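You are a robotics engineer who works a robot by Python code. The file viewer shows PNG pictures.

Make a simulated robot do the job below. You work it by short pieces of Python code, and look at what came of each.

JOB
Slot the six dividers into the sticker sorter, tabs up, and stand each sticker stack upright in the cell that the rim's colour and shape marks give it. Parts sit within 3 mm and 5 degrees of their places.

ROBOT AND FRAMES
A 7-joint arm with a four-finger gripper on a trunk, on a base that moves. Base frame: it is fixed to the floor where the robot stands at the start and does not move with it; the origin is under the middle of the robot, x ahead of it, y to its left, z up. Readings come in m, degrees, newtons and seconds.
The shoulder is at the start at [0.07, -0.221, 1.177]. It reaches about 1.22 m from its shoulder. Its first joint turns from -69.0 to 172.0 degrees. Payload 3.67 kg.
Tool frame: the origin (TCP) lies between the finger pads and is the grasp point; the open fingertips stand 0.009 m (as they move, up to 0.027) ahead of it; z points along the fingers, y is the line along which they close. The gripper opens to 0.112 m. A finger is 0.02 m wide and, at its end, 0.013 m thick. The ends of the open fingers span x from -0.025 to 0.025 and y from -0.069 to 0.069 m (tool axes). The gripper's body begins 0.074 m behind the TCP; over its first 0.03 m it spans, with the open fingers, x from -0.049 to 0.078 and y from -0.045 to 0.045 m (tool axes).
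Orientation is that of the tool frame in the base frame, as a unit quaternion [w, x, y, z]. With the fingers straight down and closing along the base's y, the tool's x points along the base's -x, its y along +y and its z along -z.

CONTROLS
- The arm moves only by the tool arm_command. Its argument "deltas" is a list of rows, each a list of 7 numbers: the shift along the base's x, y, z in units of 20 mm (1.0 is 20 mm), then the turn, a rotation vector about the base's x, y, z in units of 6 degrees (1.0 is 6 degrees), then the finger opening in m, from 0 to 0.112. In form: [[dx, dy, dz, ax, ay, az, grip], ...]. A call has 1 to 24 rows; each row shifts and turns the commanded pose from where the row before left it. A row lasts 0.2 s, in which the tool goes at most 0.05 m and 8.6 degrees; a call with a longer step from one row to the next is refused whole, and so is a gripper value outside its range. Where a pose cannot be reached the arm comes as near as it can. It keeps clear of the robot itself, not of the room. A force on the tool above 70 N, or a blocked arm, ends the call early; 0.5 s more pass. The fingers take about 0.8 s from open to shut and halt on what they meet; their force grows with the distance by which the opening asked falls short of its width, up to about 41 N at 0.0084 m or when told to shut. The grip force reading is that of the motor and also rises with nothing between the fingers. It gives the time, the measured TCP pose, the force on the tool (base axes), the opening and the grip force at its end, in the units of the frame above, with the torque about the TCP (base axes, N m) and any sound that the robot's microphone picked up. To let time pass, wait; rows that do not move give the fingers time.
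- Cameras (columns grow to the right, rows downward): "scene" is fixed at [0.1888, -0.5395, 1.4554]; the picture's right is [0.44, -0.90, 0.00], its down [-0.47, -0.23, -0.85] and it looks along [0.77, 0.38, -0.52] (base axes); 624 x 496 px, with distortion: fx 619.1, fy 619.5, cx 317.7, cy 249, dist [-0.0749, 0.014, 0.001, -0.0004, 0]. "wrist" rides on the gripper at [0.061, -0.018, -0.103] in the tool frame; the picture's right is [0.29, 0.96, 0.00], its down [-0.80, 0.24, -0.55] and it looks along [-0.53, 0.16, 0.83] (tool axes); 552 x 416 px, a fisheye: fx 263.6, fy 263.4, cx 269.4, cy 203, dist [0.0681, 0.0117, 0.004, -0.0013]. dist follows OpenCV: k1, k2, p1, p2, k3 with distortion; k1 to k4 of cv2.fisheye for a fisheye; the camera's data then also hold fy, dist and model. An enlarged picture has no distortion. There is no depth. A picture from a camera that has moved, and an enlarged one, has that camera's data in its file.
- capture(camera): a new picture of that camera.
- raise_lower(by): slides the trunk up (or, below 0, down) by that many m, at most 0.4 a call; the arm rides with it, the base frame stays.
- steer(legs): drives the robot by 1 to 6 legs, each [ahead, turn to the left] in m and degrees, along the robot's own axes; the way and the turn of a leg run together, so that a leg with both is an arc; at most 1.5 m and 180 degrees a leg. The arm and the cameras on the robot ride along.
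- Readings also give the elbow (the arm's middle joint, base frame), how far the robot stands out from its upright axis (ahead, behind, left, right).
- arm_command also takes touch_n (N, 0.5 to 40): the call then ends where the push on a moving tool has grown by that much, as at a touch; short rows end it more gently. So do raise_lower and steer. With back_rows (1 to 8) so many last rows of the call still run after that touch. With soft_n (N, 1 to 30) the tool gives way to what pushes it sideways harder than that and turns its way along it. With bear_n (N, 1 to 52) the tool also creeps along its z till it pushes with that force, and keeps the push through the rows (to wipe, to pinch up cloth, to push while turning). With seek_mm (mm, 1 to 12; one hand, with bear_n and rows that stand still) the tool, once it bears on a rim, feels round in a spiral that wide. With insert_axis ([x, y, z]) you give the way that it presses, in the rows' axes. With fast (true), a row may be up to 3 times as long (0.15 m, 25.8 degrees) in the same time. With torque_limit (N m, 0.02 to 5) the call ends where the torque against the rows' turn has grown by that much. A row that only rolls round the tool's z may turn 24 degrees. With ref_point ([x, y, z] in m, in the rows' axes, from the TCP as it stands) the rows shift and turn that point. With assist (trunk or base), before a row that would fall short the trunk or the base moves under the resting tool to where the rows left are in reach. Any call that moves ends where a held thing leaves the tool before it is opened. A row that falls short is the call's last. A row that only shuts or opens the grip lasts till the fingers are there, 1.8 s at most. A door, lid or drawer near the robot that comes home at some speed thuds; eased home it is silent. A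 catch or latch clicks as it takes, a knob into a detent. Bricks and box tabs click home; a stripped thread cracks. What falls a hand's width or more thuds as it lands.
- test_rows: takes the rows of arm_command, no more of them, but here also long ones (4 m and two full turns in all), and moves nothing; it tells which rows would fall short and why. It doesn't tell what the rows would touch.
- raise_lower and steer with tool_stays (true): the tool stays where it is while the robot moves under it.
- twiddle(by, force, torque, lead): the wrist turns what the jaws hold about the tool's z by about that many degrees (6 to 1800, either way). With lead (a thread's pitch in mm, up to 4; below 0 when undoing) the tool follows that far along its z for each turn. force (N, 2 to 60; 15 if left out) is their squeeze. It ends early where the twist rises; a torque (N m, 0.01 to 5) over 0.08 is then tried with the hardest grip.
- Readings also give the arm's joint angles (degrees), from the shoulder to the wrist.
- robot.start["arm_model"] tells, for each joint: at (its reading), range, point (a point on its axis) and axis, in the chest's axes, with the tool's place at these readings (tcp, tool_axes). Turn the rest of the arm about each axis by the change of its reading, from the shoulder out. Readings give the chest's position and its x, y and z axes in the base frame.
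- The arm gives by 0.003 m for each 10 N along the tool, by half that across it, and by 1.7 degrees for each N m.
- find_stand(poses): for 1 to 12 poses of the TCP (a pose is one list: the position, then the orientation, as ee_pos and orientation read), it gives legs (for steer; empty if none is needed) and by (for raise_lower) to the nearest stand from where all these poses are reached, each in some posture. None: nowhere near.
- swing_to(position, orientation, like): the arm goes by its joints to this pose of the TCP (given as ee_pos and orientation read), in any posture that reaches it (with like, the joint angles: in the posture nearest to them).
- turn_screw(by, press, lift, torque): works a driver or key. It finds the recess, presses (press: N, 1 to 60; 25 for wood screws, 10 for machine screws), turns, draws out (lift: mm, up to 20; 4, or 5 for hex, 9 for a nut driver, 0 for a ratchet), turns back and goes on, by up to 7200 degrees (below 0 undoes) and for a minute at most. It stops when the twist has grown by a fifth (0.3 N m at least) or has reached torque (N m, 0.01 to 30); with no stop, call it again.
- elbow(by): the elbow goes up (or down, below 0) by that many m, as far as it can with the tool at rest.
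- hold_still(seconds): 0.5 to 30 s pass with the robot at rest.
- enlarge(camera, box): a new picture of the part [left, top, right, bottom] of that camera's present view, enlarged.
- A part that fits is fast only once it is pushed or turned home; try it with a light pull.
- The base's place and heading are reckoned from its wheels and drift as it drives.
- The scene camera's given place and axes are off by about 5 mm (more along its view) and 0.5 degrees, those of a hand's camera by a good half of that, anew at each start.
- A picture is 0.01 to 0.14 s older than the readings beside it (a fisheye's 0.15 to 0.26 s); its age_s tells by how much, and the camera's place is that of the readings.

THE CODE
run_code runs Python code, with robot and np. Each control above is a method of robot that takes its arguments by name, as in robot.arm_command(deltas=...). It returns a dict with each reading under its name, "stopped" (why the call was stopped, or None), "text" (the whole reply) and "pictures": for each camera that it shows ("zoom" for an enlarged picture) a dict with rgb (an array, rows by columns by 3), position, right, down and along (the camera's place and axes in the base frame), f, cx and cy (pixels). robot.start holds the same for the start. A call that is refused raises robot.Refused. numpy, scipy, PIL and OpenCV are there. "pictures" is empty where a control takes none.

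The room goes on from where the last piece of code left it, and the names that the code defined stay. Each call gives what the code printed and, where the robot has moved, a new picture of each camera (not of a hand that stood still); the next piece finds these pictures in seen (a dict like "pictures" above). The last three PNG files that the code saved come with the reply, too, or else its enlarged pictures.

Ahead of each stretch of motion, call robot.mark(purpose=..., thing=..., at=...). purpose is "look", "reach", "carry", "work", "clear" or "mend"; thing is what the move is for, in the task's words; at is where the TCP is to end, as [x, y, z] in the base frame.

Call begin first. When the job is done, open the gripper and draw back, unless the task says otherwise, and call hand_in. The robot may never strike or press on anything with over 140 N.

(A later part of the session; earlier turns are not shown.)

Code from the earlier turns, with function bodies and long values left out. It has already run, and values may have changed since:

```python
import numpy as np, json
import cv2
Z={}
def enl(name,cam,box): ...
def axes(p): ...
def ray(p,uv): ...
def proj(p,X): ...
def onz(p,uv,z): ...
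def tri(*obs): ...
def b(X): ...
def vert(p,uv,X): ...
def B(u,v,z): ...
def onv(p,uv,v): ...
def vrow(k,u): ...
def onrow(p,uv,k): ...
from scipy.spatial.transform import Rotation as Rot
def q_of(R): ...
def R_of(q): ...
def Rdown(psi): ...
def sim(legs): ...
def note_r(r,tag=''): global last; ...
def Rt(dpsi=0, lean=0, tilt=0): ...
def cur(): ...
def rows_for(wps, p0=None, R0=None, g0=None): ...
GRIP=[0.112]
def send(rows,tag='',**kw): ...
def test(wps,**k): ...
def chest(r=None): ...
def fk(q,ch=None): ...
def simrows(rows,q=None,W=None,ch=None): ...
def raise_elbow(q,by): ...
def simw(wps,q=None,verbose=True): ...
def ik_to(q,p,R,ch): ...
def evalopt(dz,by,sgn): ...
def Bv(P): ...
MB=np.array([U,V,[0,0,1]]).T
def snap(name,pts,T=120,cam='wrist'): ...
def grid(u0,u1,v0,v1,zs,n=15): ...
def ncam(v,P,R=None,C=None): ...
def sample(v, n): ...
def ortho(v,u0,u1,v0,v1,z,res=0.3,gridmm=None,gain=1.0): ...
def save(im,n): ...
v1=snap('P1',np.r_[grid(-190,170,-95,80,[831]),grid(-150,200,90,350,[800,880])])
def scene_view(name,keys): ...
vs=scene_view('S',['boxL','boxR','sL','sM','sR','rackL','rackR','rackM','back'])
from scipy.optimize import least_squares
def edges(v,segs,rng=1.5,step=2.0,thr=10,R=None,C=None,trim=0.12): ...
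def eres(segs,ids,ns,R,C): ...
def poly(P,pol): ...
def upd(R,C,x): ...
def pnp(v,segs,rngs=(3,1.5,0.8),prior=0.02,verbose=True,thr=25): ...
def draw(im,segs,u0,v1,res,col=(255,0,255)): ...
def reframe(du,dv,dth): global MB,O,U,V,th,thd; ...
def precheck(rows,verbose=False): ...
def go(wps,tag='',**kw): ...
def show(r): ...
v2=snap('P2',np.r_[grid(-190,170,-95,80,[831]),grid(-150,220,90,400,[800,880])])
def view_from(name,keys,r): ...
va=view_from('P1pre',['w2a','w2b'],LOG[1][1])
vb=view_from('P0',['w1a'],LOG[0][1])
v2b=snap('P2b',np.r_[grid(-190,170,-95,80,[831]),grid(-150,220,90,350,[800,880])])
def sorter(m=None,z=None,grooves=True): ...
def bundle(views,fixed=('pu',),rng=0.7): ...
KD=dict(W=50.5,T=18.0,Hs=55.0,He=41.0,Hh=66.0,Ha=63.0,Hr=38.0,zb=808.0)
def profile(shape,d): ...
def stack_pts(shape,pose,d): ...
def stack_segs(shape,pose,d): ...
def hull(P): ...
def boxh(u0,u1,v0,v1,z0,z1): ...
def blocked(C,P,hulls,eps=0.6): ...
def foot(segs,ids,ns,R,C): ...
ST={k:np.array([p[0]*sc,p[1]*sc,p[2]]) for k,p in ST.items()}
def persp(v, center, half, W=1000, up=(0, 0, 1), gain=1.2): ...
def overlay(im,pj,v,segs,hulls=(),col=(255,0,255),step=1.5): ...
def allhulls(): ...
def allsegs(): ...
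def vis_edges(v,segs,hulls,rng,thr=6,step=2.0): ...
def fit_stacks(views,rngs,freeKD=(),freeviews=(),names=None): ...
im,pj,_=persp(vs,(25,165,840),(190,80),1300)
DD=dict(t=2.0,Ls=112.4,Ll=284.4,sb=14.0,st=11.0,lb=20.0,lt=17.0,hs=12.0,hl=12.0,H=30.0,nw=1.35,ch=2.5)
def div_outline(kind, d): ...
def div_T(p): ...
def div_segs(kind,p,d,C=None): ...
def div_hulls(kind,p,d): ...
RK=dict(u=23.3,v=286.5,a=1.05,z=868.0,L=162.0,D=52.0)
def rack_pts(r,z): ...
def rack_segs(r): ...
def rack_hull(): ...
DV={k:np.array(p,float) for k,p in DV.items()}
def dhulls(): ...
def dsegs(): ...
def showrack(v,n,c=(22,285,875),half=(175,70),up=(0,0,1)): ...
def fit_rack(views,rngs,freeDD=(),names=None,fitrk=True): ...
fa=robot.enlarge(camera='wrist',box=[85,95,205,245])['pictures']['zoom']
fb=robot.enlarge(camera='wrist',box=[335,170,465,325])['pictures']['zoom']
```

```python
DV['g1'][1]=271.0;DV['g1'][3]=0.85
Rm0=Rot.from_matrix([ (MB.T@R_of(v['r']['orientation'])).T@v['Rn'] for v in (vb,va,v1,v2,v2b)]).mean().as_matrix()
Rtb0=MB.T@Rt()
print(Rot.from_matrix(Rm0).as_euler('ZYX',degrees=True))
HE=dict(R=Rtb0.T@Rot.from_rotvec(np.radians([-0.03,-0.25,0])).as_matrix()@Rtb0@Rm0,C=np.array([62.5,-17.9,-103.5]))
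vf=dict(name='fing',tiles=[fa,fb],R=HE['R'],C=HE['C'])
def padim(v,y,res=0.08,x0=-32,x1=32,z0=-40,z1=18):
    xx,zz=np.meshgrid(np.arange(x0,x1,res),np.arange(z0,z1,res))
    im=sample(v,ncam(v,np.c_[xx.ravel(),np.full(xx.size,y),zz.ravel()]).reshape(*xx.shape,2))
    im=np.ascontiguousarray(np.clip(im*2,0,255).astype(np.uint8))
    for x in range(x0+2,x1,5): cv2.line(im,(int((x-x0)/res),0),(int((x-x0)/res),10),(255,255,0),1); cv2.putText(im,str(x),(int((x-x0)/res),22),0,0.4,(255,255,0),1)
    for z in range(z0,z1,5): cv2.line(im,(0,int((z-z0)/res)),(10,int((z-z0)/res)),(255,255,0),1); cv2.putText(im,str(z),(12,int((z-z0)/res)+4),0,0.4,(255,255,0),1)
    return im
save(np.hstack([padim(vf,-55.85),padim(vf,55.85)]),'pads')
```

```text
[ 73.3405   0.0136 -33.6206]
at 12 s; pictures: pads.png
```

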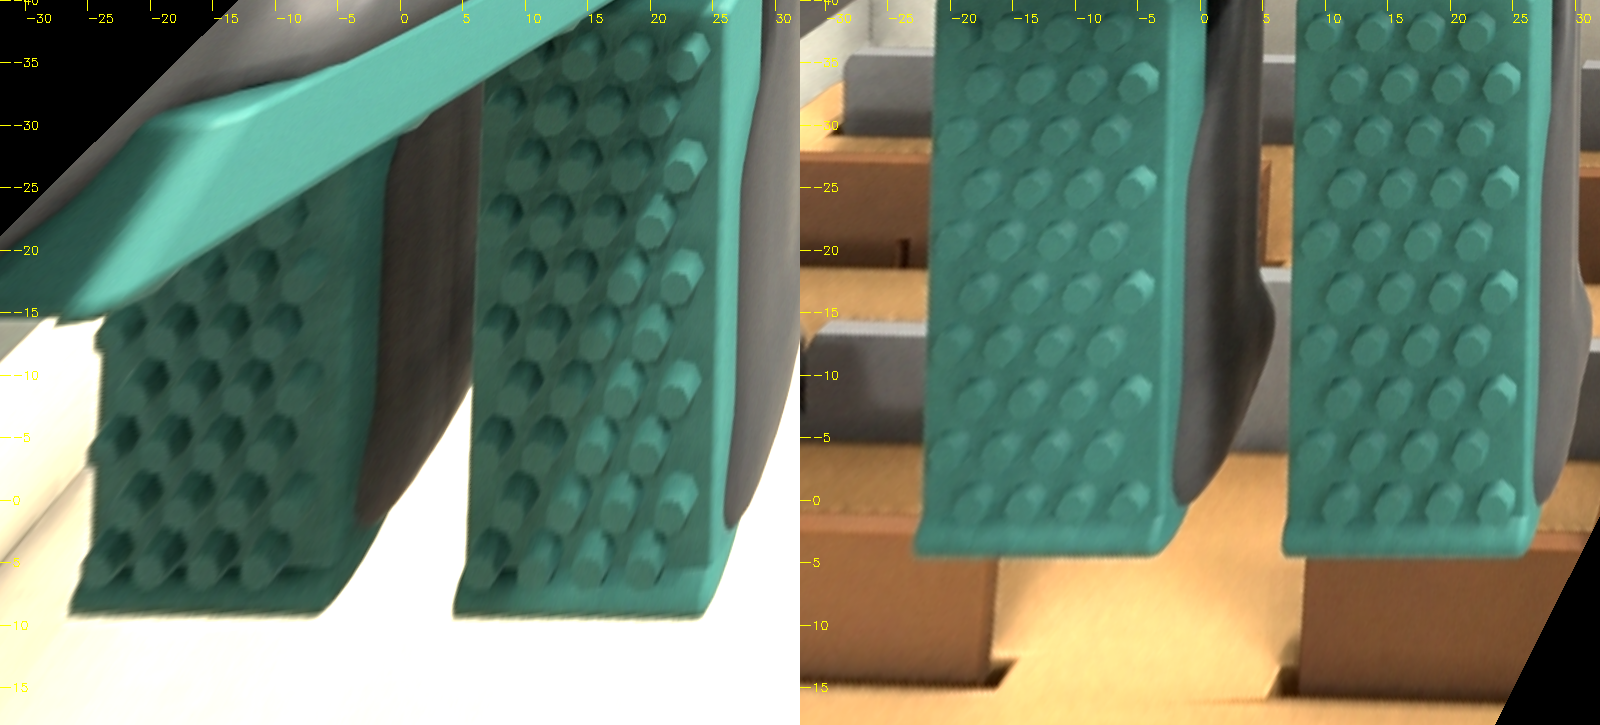

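```python
HE['C']=np.array([61.7,-19.0,-100.8])
def tool_of(v):
    R=v['R']@HE['R'].T; return v['C']-R@HE['C'],R
def ypr(Rb): e=Rot.from_matrix(Rtb0.T@Rb).as_euler('ZYX',degrees=True); return np.array([-e[0],e[1],e[2]])
for v in (vb,va,v1,v2b):
    p,R=tool_of(v); pf=b(fk(v['r']['joint angles'],chest(v['r']))[0]); pc=v['Cn']-R@np.array([62.5,-17.9,-103.5])
    print(v['name'],np.round(p,2),np.round(ypr(R),2),'vis-read',np.round(p-b(v['r']['ee_pos']),2),'vis-fk',np.round(p-pf,2),'vis-camread',np.round(p-pc,2))
pnp(v2,sorter(),(1,0.6))
save(ortho(v2,-280,260,330,420,800,0.45,20,1.3),'o2')
save(ortho(v2b,140,260,-120,260,800,0.45,20,1.3),'o3')
# shelf corner from the scene and from the wrist after the drive
vw=dict(R=vs['R'],C=vs['C']); 
def rayv(v,t,uv): d=v['R']@np.array([(uv[0]-t['cx'])/t['f'],(uv[1]-t['cy'])/t['f'],1]); return v['C'],d/np.linalg.norm(d)
def triv(*rs):
    A=np.zeros((3,3));bb=np.zeros(3)
    for o,d in rs: M=np.eye(3)-np.outer(d,d);A+=M;bb+=M@o
    X=np.linalg.solve(A,bb); return X,[round(float(np.linalg.norm(np.cross(X-o,d))),1) for o,d in rs]
print('shelf front top',triv(rayv(vs,Z['wide'],(543,238)),rayv(vb,Z['w1c'],(229,110))))
print('shelf front bottom',triv(rayv(vs,Z['wide'],(543,250)),rayv(vb,Z['w1c'],(243,94))))
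print('poster corner',triv(rayv(vs,Z['wide'],(520,232)),rayv(vb,Z['w1c'],(241,119))))
```

```text
P0 [-525.64   31.47 1118.82] [65.21 -0.01  0.08] vis-read [0.21 2.05 0.52] vis-fk [0.07 2.69 0.74] vis-camread [-0.21  1.87  3.34]
P1pre [-137.21   24.2  1011.89] [52.09  0.29 -0.03] vis-read [ 0.61 -0.32  1.99] vis-fk [1.27 0.98 0.75] vis-camread [1.76 1.41 1.2 ]
P1 [-137.07   23.47 1012.38] [52.01  0.16 -0.13] vis-read [ 0.8  -0.83  2.38] vis-fk [1.32 0.27 1.2 ] vis-camread [1.85 0.63 1.41]
P2b [-40.28 127.59 986.31] [-0.02  0.29  0.06] vis-read [1.39 2.13 1.41] vis-fk [1.65 1.65 0.99] vis-camread [0.12 2.41 1.93]
P2 n 700 inl 633 med 0.041 dC [ 1.55 -1.21 -1.49] dR [-0.086 -0.337  0.984]
shelf front top (array([ -91.4911,  241.6807, 1109.0722]), [0.1, 0.1])
shelf front bottom (array([ -92.2252,  240.1262, 1098.3955]), [0.6, 0.6])
poster corner (array([-110.5718,  243.2033, 1115.6188]), [0.2, 0.2])
at 12 s; pictures: o2.png, o3.png
```

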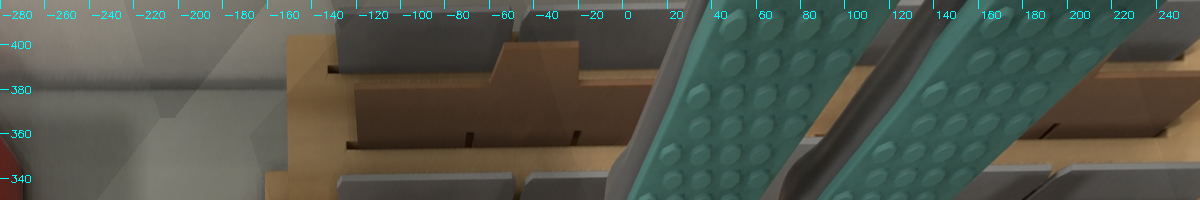

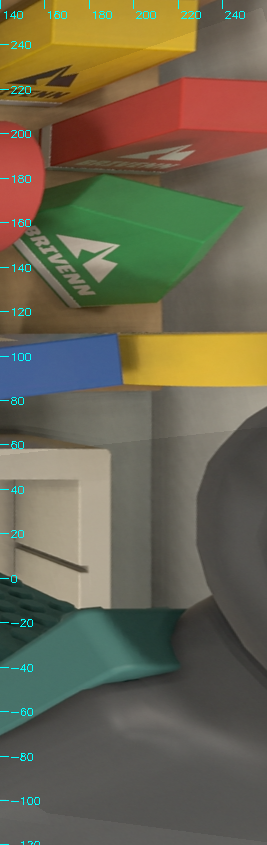

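```python
OFF=np.array([1.0,1.0,1.4])
CMD=dict(zip('pR',tool_of(v2b)))
def Rb(yaw=0,lean=0,tilt=0): return MB.T@Rt(yaw,lean,tilt)
def cur(): return Bv(CMD['p'])[0],MB@CMD['R']
def W(p,R=None,g=None,**k):
    w=dict(p=Bv(p)[0],**k)
    if R is not None: w['R']=MB@R
    if g is not None: w['g']=g/1000
    return w
def still(n,g=None): return [[0,0,0,0,0,0,(GRIP[0] if g is None else g)] for i in range(n)]
def send(rows,tag='',**kw):
    r=robot.arm_command(deltas=rows,**kw); note_r(r,tag)
    if r['stopped']:
        CMD['p']=b(r['ee_pos'])+OFF; CMD['R']=MB.T@R_of(r['orientation']); GRIP[0]=rows[-1][6]
    else:
        for row in rows:
            CMD['p']=CMD['p']+MB.T@np.array(row[:3])*20; CMD['R']=MB.T@Rot.from_rotvec(np.radians(np.array(row[3:6])*6)).as_matrix()@MB@CMD['R']
        GRIP[0]=rows[-1][6]
    show(r); print('   est',np.round(CMD['p'],1),np.round(ypr(CMD['R']),2),'est-read',np.round(CMD['p']-b(r['ee_pos']),1)); return r
def go(wps,tag='',settle=0,extra=[],**kw):
    rows=rows_for(wps); rows+=extra; rows+=still(settle,rows[-1][6]); assert len(rows)<=24,len(rows)
    precheck(rows); return send(rows,tag,**kw)
def mark(purpose,thing,p): robot.mark(purpose=purpose,thing=thing,at=[float(t) for t in Bv(p)[0]])
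def look(name,pts,T=120):
    v=snap(name,pts,T); v['R']=CMD['R']@HE['R']; v['C']=CMD['p']+CMD['R']@HE['C']
    # retake tiles are already there; start from the estimate
    return v
def pnp2(v,segs,hulls,rngs=(2,1,0.6),thr=8,prior=0.03):
    for rg in rngs:
        ids,ns=vis_edges(v,segs,hulls,rg,thr=thr); R0,C0=v['R'],v['C']
        s=least_squares(lambda x: np.r_[eres(segs,ids,ns,*upd(R0,C0,x)),prior*x],np.zeros(6),loss='cauchy',f_scale=max(0.08,rg/8)); v['R'],v['C']=upd(R0,C0,s.x)
    e=s.fun[:-6]; p,R=tool_of(v)
    print(v['name'],'n',len(e),'inl',(abs(e)<0.25).sum(),'med',np.round(np.median(abs(e)),3),'tool',np.round(p,2),np.round(ypr(R),2),'vis-est',np.round(p-CMD['p'],2),np.round(ypr(R)-ypr(CMD['R']),2),'vis-read',np.round(p-b(v['r']['ee_pos']),1))
    return p,R
mark('reach','long divider',(21.8,271,907))
r=go([W((15,215,975),g=60,rad=0.04,step=0.03),W((21.8,271,945),Rb(0.85),g=18,step=0.02)],'pre g1',settle=3)
v3=look('g1pre',np.r_[grid(-70,190,230,340,[868,888]),grid(-60,190,90,230,[808,860])])
p,R=pnp2(v3,allsegs()+rack_segs(RK),allhulls()+dhulls()+[rack_hull()])
im,pj,_=persp(v3,(10,270,875),(110,110),1100,up=(1,0,0)); save(overlay(im,pj,v3,dsegs()+rack_segs(RK)+allsegs(),allhulls()+dhulls()+[rack_hull()],step=2.5),'a1')
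```

```text
t 14.4 b [ 20.2 272.  942.6] yaw,lean,tilt [ 0.85 -0.41  0.06] F [ 0.  -0.4 -0.8] T [-0.01 -0.01  0.  ] gap 0.018 0.0 elb [  34. -131. 1432.] q [125  20  27  87 136  53 -85] stop None ['mean force: [-0.02, 0.16, -0.04]']
   est [ 21.8 271.  945. ] [0.85 0.   0.  ] est-read [ 1.6 -1.   2.4]
g1pre n 1242 inl 975 med 0.111 tool [ 22.71 272.84 943.75] [ 0.84 -0.22  0.26] vis-est [ 0.91  1.84 -1.25] [-0.01 -0.22  0.26] vis-read [2.5 0.9 1.1]
at 14 s; pictures: scene, wrist, a1.png
```

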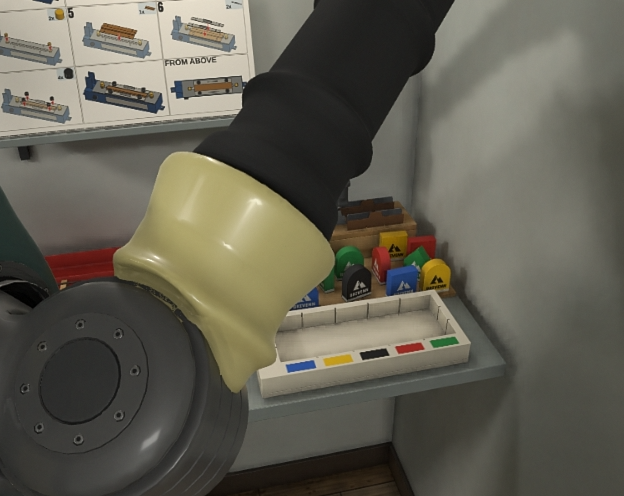

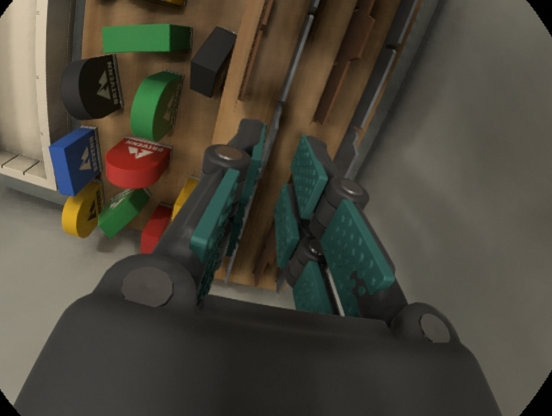

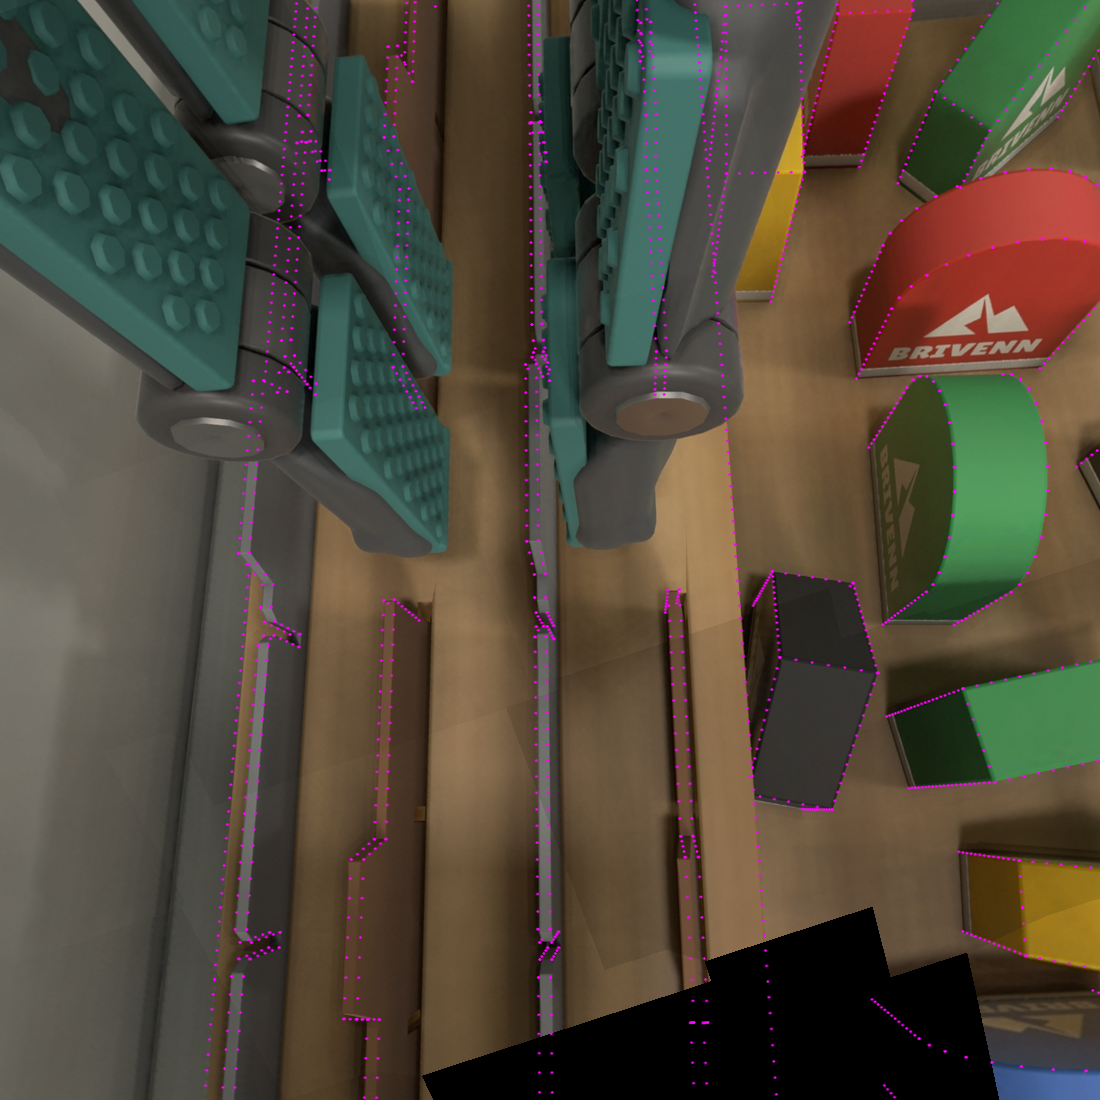

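```python
fit_rack([vs,v2b,v3],(0.8,0.5),('Ls','Ll','sb','st','lb','lt','hs','hl','nw','ch','t'))
p,R=pnp2(v3,allsegs()+rack_segs(RK),allhulls()+dhulls()+[rack_hull()],(0.8,0.5))
save(np.hstack([ortho(v2b,-145,-95,230,340,868.4,0.1,5,1.5),ortho(v3,-15,60,230,340,868.4,0.1,5,1.5)]),'a2')
```

```text
0.8 0.093
0.5 0.078
{'t': 1.9, 'Ls': 112.37, 'Ll': 284.15, 'sb': 14.04, 'st': 11.3, 'lb': 19.85, 'lt': 16.96, 'hs': 12.52, 'hl': 10.95, 'H': 30.0, 'nw': 1.3, 'ch': 2.19} {'u': 21.59, 'v': 284.05, 'a': 0.78, 'z': 868.42, 'L': 159.92, 'D': 51.14}
b1 [-57.95 245.43 888.1    0.77   0.  ]
b2 [102.06 247.87 888.05   0.95   0.  ]
g1 [ 21.72 270.49 887.94   0.79   0.  ]
b3 [-58.58 297.97 887.82   0.8    0.  ]
b4 [101.47 300.17 887.94   0.88   0.  ]
g2 [ 21.01 322.46 887.98   0.75   0.  ]
g1pre n 1191 inl 1059 med 0.093 tool [ 22.63 272.81 943.77] [ 0.85 -0.25  0.24] vis-est [ 0.83  1.81 -1.23] [-0.   -0.25  0.24] vis-read [2.5 0.8 1.2]
at 14 s; pictures: a2.png
```

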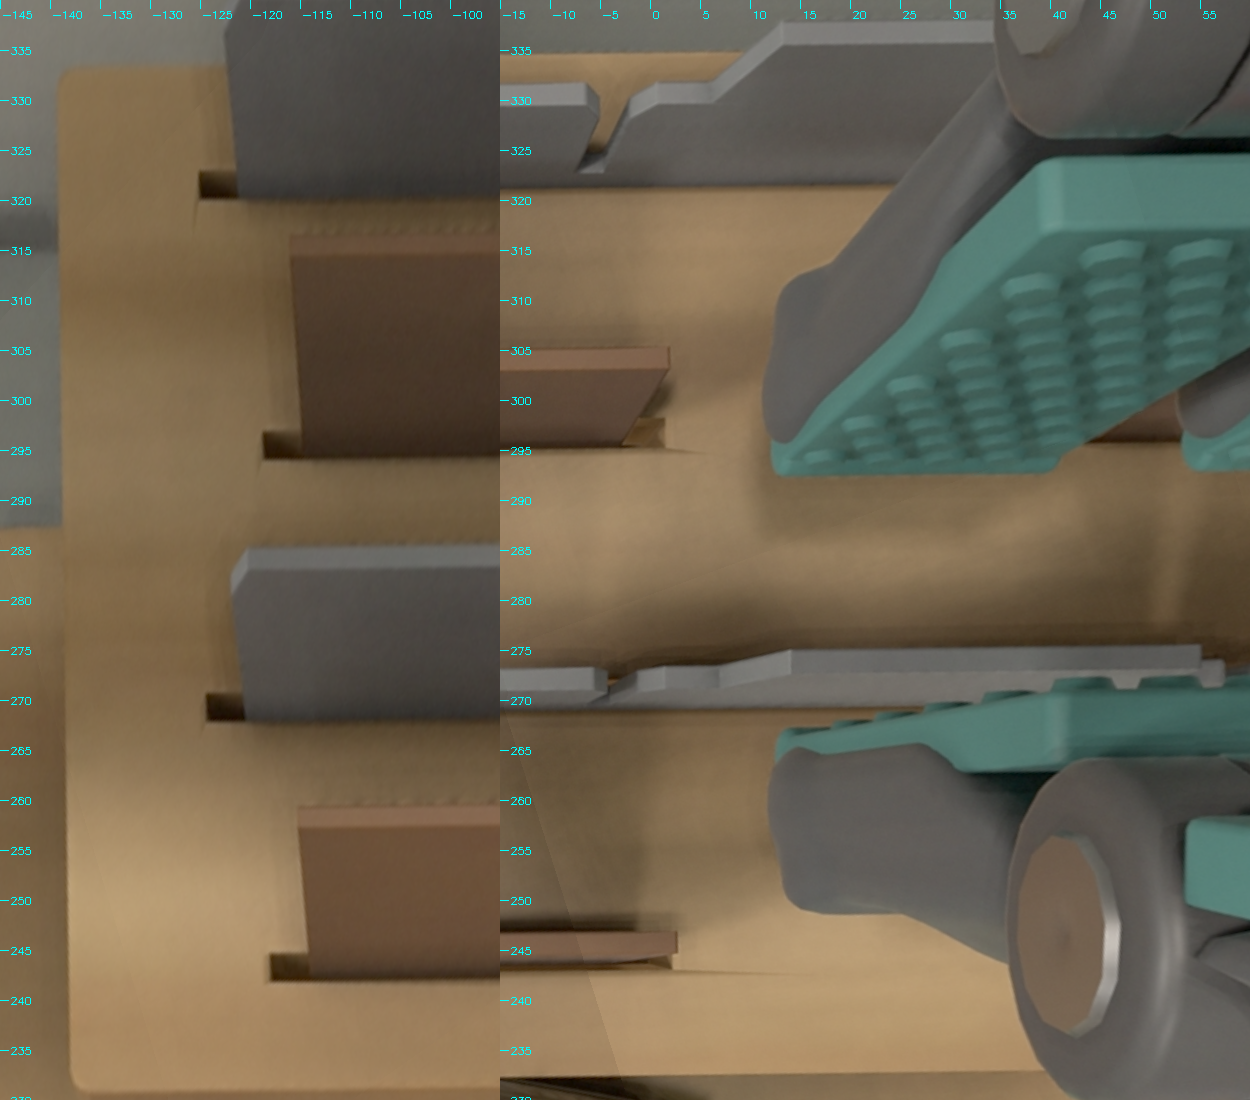

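```python
CMD['p'],CMD['R']=p,R
vf2=dict(name='f2',tiles=v3['tiles'],R=HE['R'],C=HE['C'])
save(padim(vf2,9.0,z0=-25,z1=35),'pads')
```

```text
at 14 s; pictures: pads.png
```

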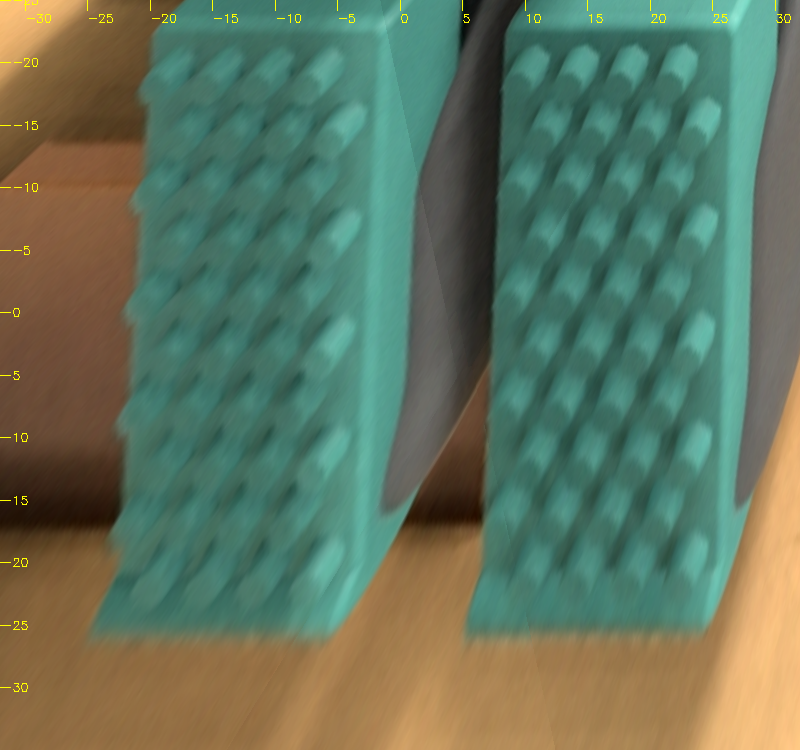

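```python
r=go([W((21.7,270.9,930),Rb(0.78),g=15,step=0.014),W((21.7,270.9,907),g=14,step=0.012)],'down g1',extra=still(1,0.014)+still(1,0.0),settle=2)
```

```text
t 16.4 b [ 21.2 270.1 907.8] yaw,lean,tilt [ 0.7   0.2  -0.16] F [-0.6 -0.3  1. ] T [-0.01 -0.07  0.02] gap 0.0022 36.4 elb [  37. -118. 1415.] q [123  20  27  87 135  50 -85] stop None ['mean force: [-0.3, -0.05, 0.65]']
   est [ 21.7 270.9 907. ] [0.78 0.   0.  ] est-read [ 0.5  0.8 -0.8]
at 16 s; pictures: scene, wrist
```

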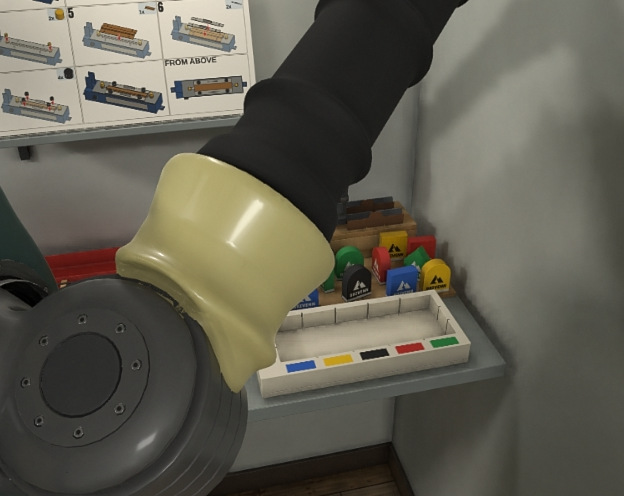

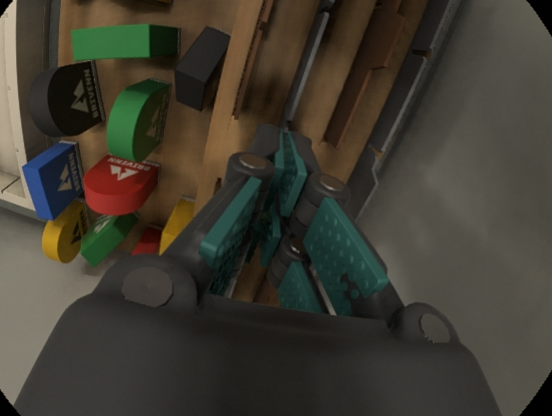

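```python
v4=look('g1grip',np.r_[grid(-70,60,230,340,[868,888]),grid(-60,190,90,230,[808,860])])
p,R=pnp2(v4,allsegs()+rack_segs(RK),allhulls()+dhulls()+[rack_hull()])
CMD['p'],CMD['R']=p,R
Rd,td=div_T([21.72,270.9,887.95,0.78,0]); HELD=dict(R=R.T@Rd,t=R.T@(td-p)); print(HELD)
del DV['g1']
mark('carry','long divider',(0,18,857))
r=go([W(p+[0,0,16],step=0.008),W(p+[0,0,66],step=0.025,rad=0.015),W((5,70,950),Rb(0),step=0.04,rad=0.04),W((0,18,925),step=0.025,rad=0.012),W((0,18,900),step=0.012)],'carry g1',settle=3)
```

```text
g1grip n 1164 inl 926 med 0.099 tool [ 21.87 271.27 909.18] [ 0.85  0.27 -0.02] vis-est [0.17 0.37 2.18] [ 0.07  0.27 -0.02] vis-read [0.6 1.2 1.4]
{'R': array([[-1.    , -0.0013,  0.0047],
       [-0.0013,  1.    ,  0.0004],
       [-0.0047,  0.0004, -1.    ]]), 't': array([ 0.0507, -0.3802, 21.2278])}
t 19.9 b [ -2.2  15.6 899.3] yaw,lean,tilt [-0.07 -0.46 -0.09] F [-0.1 -0.1 -0.5] T [-0.01 -0.01  0.  ] gap 0.0022 36.7 elb [  56. -254. 1516.] q [142  28   9 123 120  33 -70] stop None ['mean force: [-0.06, 0.19, -0.53]']
   est [  0.  18. 900.] [0. 0. 0.] est-read [2.2 2.4 0.7]
at 20 s; pictures: scene, wrist, 145_zoom.png, 146_zoom.png, 147_zoom.png
```

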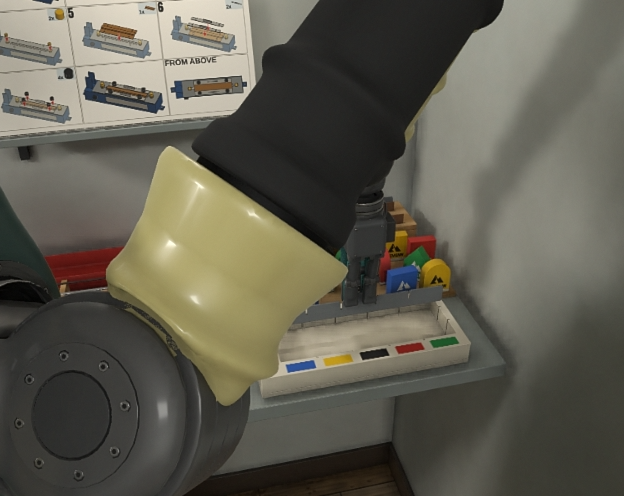

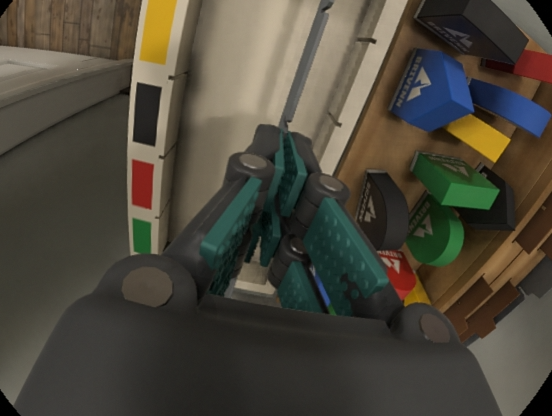

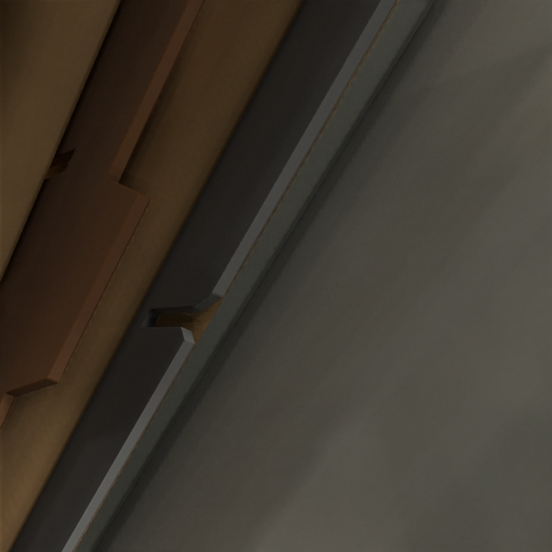

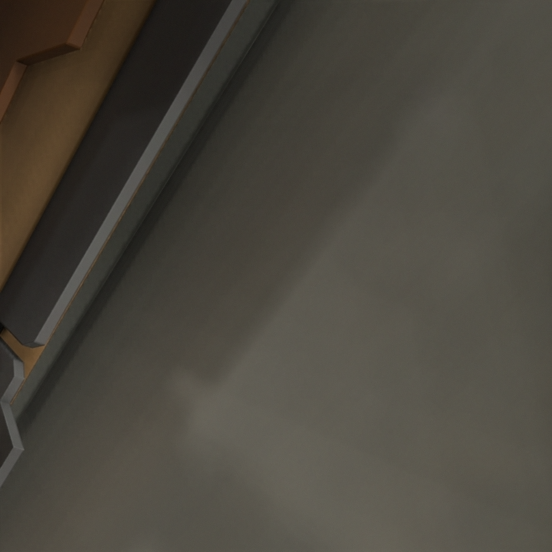

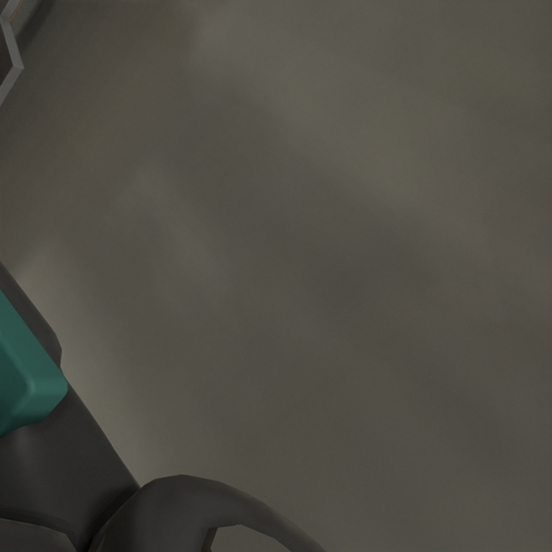

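```python
def held_pose(p,R): return R@HELD['R'],p+R@HELD['t']
def pose6(R,t):
    e=Rot.from_matrix(R).as_euler('ZYX',degrees=True); return np.r_[t,e[0],e[2],e[1]]
def sorter_pts(): return np.r_[grid(-160,150,-80,-55,[838],12),grid(-160,150,50,65,[838],12),grid(-100,0,-20,20,[838,870],6)]
v5=look('g1hover',np.r_[sorter_pts(),grid(-130,60,90,200,[808,860],6)])
p,R=pnp2(v5,sorter()+allsegs(),allhulls()[:-1]+[rack_hull()])
p,R=pnp2(v5,sorter(),[],(0.6,),thr=20)
hp=pose6(*held_pose(p,R)); print(hp)
def snapS(name,boxes):
    v=dict(name=name,tiles=[robot.enlarge(camera='scene',box=bx)['pictures']['zoom'] for bx in boxes],R=vs['R'].copy(),C=vs['C'].copy()); return v
s5=snapS('s5',[[375,270,479,353],[290,275,394,358]])
im,pj,_=persp(v5,(-55,18,865),(25,45),550,up=(1,0,0),gain=1.4); save(np.hstack([im.copy(),overlay(im,pj,v5,div_segs('g',hp,DD),div_hulls('g',hp,DD),step=2)]),'a1')
im,pj,_=persp(s5,(70,18,860),(100,50),1300); save(overlay(im,pj,s5,div_segs('g',hp,DD)+sorter(),div_hulls('g',hp,DD),step=2.5),'a2')
```

```text
g1hover n 1447 inl 1242 med 0.048 tool [ -0.67  16.95 900.62] [-0.02 -0.32 -0.04] vis-est [-0.67 -1.05  0.62] [-0.02 -0.32 -0.04] vis-read [1.5 1.4 1.3]
g1hover n 565 inl 560 med 0.031 tool [ -0.71  16.88 900.71] [-0.   -0.36 -0.11] vis-est [-0.71 -1.12  0.71] [-0.   -0.36 -0.11] vis-read [1.5 1.3 1.4]
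[ -0.6288  16.5354 879.4791  -0.0738   0.0877  -0.6251]
at 20 s; pictures: a1.png, a2.png
```

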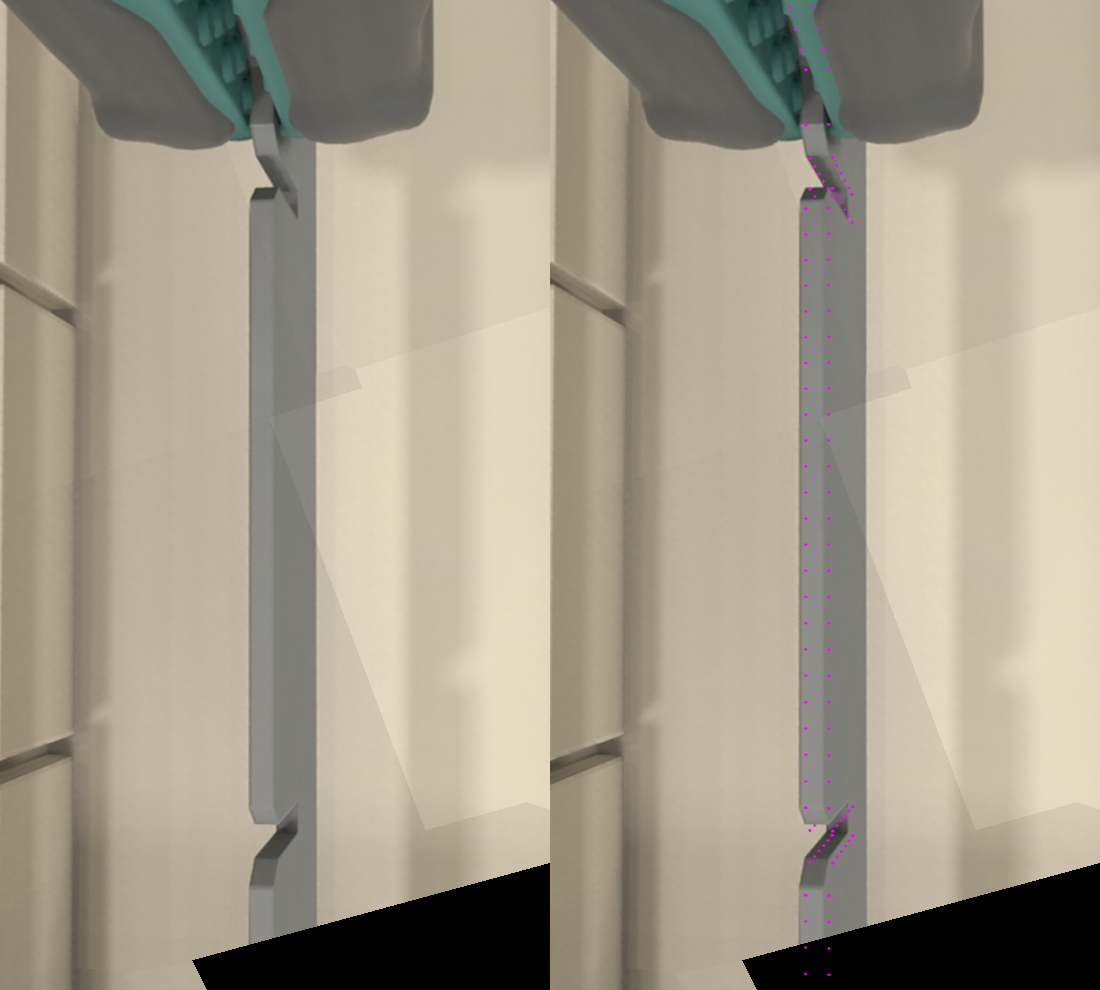

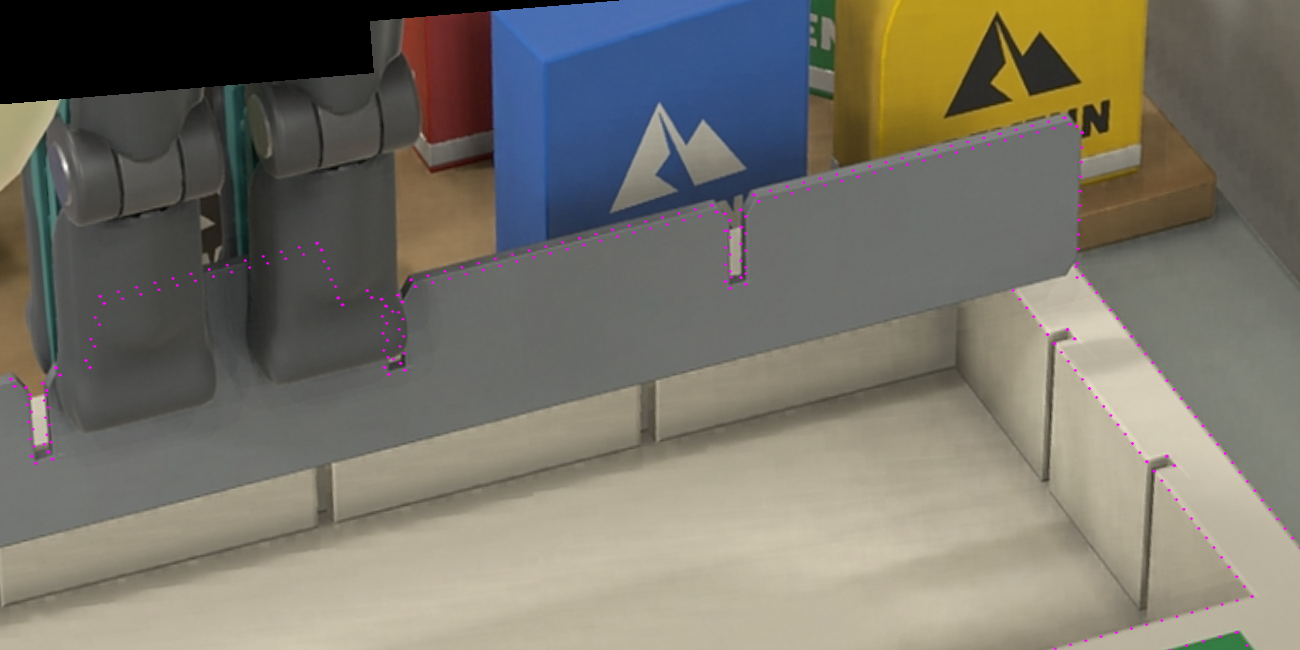

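```python
DD.update(t=2.0,cb=2.5,nd=15.0,cx=2.0,ch=2.5)
def div_outline(kind,d):
    cb=d['cb'];H=d['H'];n=d['nw'];c=d['ch'];cx=d['cx']
    if kind=='b':
        h=d['Ls']/2
        def nb(x): return [(x+n+cx,-H),(x+n,-H+c),(x+n,-d.get('nb',15.0)),(x-n,-d.get('nb',15.0)),(x-n,-H+c),(x-n-cx,-H)]
        P=[(-h+cx,-H),(-h,-H+cb),(-h,0),(-d['sb'],0),(-d['st'],d['hs']),(d['st'],d['hs']),(d['sb'],0),(h,0),(h,-H+cb),(h-cx,-H)]+nb(18)+nb(-18)+[(-h+cx,-H)]
    else:
        h=d['Ll']/2; P=[(-h+cx,-H),(-h,-H+cb),(-h,-c),(-h+cx,0)]
        def notch(x): return [(x-n-cx,0),(x-n,-c),(x-n,-d['nd']),(x+n,-d['nd']),(x+n,-c),(x+n+cx,0)]
        P+=notch(-84)+notch(-28)+[(-d['lb'],0),(-d['lt'],d['hl']),(d['lt'],d['hl']),(d['lb'],0)]+notch(28)+notch(84)+[(h-cx,0),(h,-c),(h,-H+cb),(h-cx,-H),(-h+cx,-H)]
    return np.array(P,float)
def finger_hulls(p,R,gap=2,tip=27):
    H=[]
    for sg in (-1,1):
        pts=[[x,sg*y,z] for x in (-26,26) for y,z in [(gap/2-0.8,tip+1),(gap/2+13,tip+1),(gap/2-0.8,-25),(gap/2+18,-25)]]; H.append(hull(np.array(pts)@R.T+p))
        pts=[[x,sg*y,z] for x in (-27,27) for y,z in [(gap/2,-25),(gap/2+20,-25),(20,-75),(50,-75)]]; H.append(hull(np.array(pts)@R.T+p))
    H.append(hull(np.array([[x,y,z] for x in (-49,49) for y in (-46,46) for z in (-74,-150)])@R.T+p))
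    return H
def fit_held(kind,hp,views,p,R,rngs=(0.9,0.5,0.35),free=(),wts=None,extra_h=[]):
    hp=np.array(hp,float); FH=finger_hulls(p,R); wts=wts or [1]*len(views)
    for rg in rngs:
        H=div_hulls(kind,hp,DD)+FH+extra_h
        obs=[vis_edges(v,div_segs(kind,hp,DD),H,rg*(1 if j==0 else 1.5),thr=6,step=0.7 if j==0 else 1.5) for j,v in enumerate(views)]
        def f(x):
            d=dict(DD); d.update({k:DD[k]+x[6+i] for i,k in enumerate(free)}); h=hp+x[:6]; S=div_segs(kind,h,d)
            Rh,t=div_T(h); nrm=R.T@Rh[:,1]
            return np.concatenate([eres(S,*obs[j],v['R'],v['C'])*wts[j] for j,v in enumerate(views) if len(obs[j][0])]+[0.03*x,[np.degrees(nrm[2])*0.5]])
        s=least_squares(f,np.zeros(6+len(free)),loss='cauchy',f_scale=max(0.06,rg/6))
        hp=hp+s.x[:6]
        for i,k in enumerate(free): DD[k]+=s.x[6+i]
    Rh,t=div_T(hp); print('held',np.round(hp,2),'n',[len(o[0]) for o in obs],'med',np.round(np.median(abs(s.fun)),3),'in tool',np.round(R.T@(t-p),2),np.round(np.degrees(Rot.from_matrix(R.T@Rh@np.diag([-1,1,-1.])).as_rotvec()),2),{k:round(float(DD[k]),2) for k in free})
    return hp
hp0=hp+[0,0.42,0,0,0,0]
hpa=fit_held('g',hp0,[v5],p,R,free=('H','nd','cx','ch','nw','t'))
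hpb=fit_held('g',hp0,[v5,s5],p,R,free=('H','nd','cx','ch','cb','nw','t'),wts=[1,0.5])
hp=hpb
im,pj,_=persp(v5,(-55,18,865),(25,45),550,up=(1,0,0),gain=1.4); save(np.hstack([im.copy(),overlay(im,pj,v5,div_segs('g',hp,DD),div_hulls('g',hp,DD),step=2)]),'a1')
im,pj,_=persp(s5,(70,18,860),(100,50),1300); save(overlay(im,pj,s5,div_segs('g',hp,DD)+sorter(),div_hulls('g',hp,DD),step=2.5),'a2')
```

```text
held [ -0.32  16.99 880.03  -0.08   0.22  -0.79] n [404] med 0.016 in tool [-0.26  0.07 20.68] [-0.11 -0.43  0.07] {'H': 29.95, 'nd': 15.69, 'cx': 1.84, 'ch': 3.01, 'nw': 1.35, 't': 2.0}
held [ -0.3   16.98 880.02  -0.06   0.25  -0.61] n [412, 352] med 0.021 in tool [-0.28  0.07 20.69] [-0.15 -0.25  0.06] {'H': 30.02, 'nd': 15.24, 'cx': 2.07, 'ch': 3.31, 'cb': 2.94, 'nw': 1.33, 't': 2.0}
at 20 s; pictures: a1.png, a2.png
```

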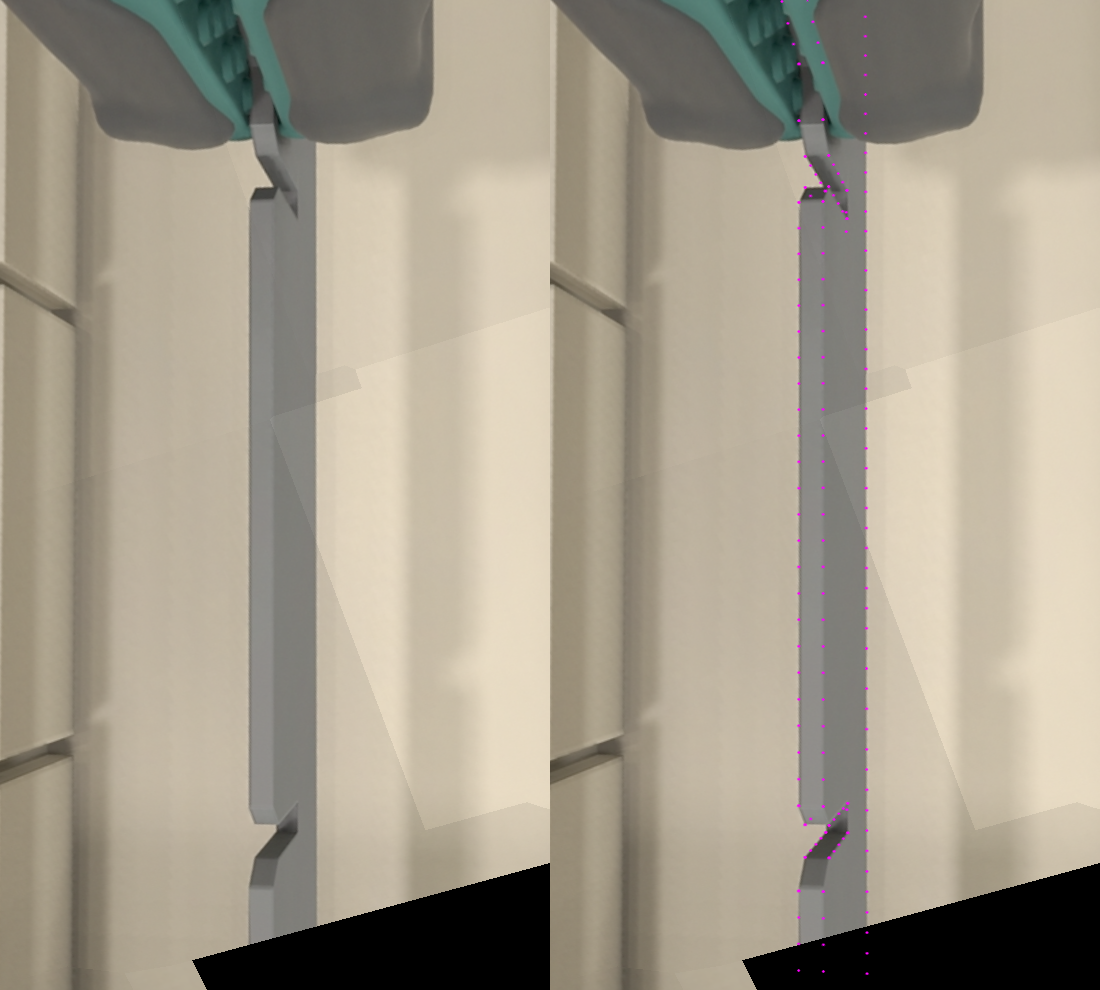

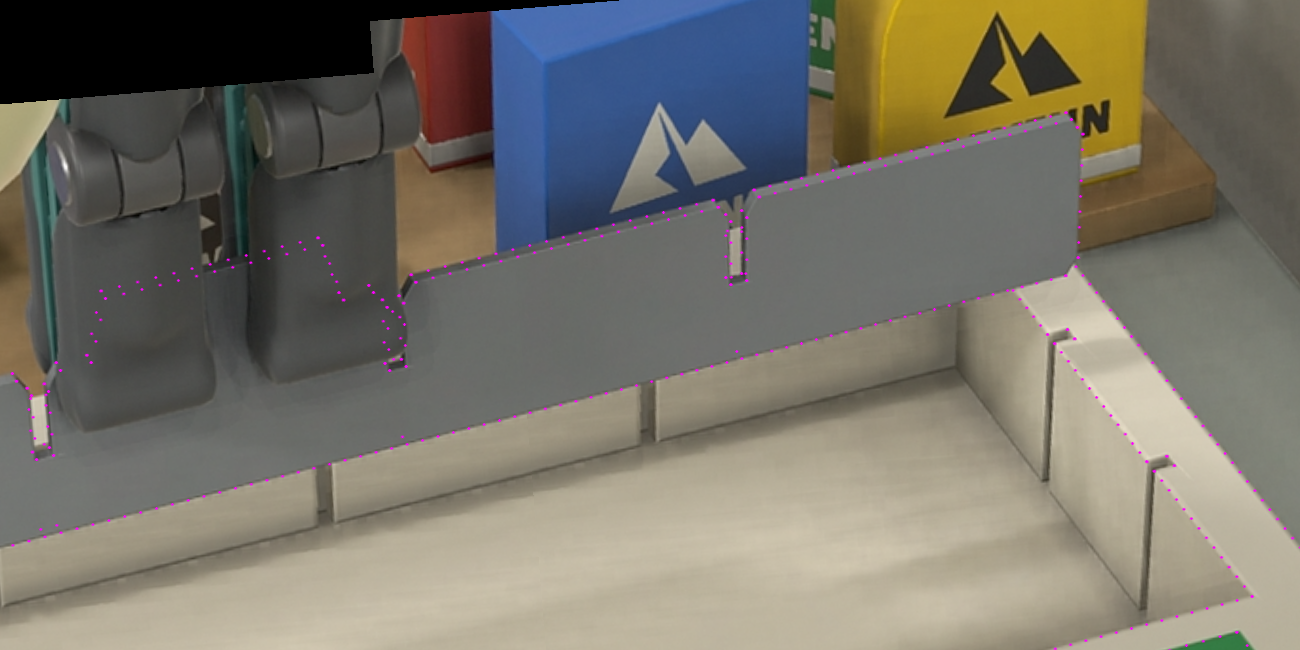

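```python
DD.update(H=30.0,nd=15.3,cx=2.0,ch=3.0,cb=3.0,nw=1.35,t=2.0)
def set_held(hp,p,R):
    Rh,t=div_T(hp); HELD.update(R=R.T@Rh,t=R.T@(t-p)); CMD['p'],CMD['R']=p,R
def tool_for(tp):
    Rh,t=div_T(tp); R=Rh@HELD['R'].T; return t-R@HELD['t'],R
set_held(hp,p,R)
def measure(name,kind,pts,sboxes=None,free=(),segs=None,hulls=[]):
    v=look(name,pts); FH=finger_hulls(CMD['p'],CMD['R'])
    p,R=pnp2(v,segs or sorter(),hulls+FH,(2.5,1.2,0.6),thr=20)
    views=[v]+([snapS('s',sboxes)] if sboxes else [])
    hp=fit_held(kind,pose6(*held_pose(p,R)),views,p,R,free=free,wts=[1,0.5]); set_held(hp,p,R); return views,hp
pt,Rt_=tool_for([0,17.96,869.5,0,0,0])
r=go([W(pt+[0,0,4],Rt_,step=0.007),W(pt,step=0.004)],'g1 low',settle=3)
vv,hp=measure('g1low','g',sorter_pts(),[[375,270,479,353]])
im,pj,_=persp(vv[1],(120,18,850),(45,35),900); save(overlay(im,pj,vv[1],div_segs('g',hp,DD)+sorter(),div_hulls('g',hp,DD),step=2.5),'a2')
```

```text
t 21.0 b [  0.2  17.9 887.2] yaw,lean,tilt [-0.07  0.16  0.2 ] F [0.8 1.  0.1] T [ 0.01 -0.03 -0.08] gap 0.0022 36.4 elb [  59. -248. 1505.] q [140  28   9 122 120  32 -71] stop None ['mean force: [0.44, -0.5, 1.05]']
   est [ -0.2  17.9 890.2] [0.06 0.25 0.15] est-read [-0.4  0.1  3. ]
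g1low n 236 inl 234 med 0.024 tool [  0.76  18.95 889.1 ] [0.01 0.41 0.16] vis-est [ 0.94  1.   -1.09] [-0.04  0.15  0.01] vis-read [0.5 1.1 1.9]
held [  0.87  18.89 868.53  -0.13  -0.15  -0.02] n [286, 156] med 0.016 in tool [-0.26 -0.   20.57] [-0.01 -0.43  0.14] {}
at 21 s; pictures: scene, wrist, a2.png
```

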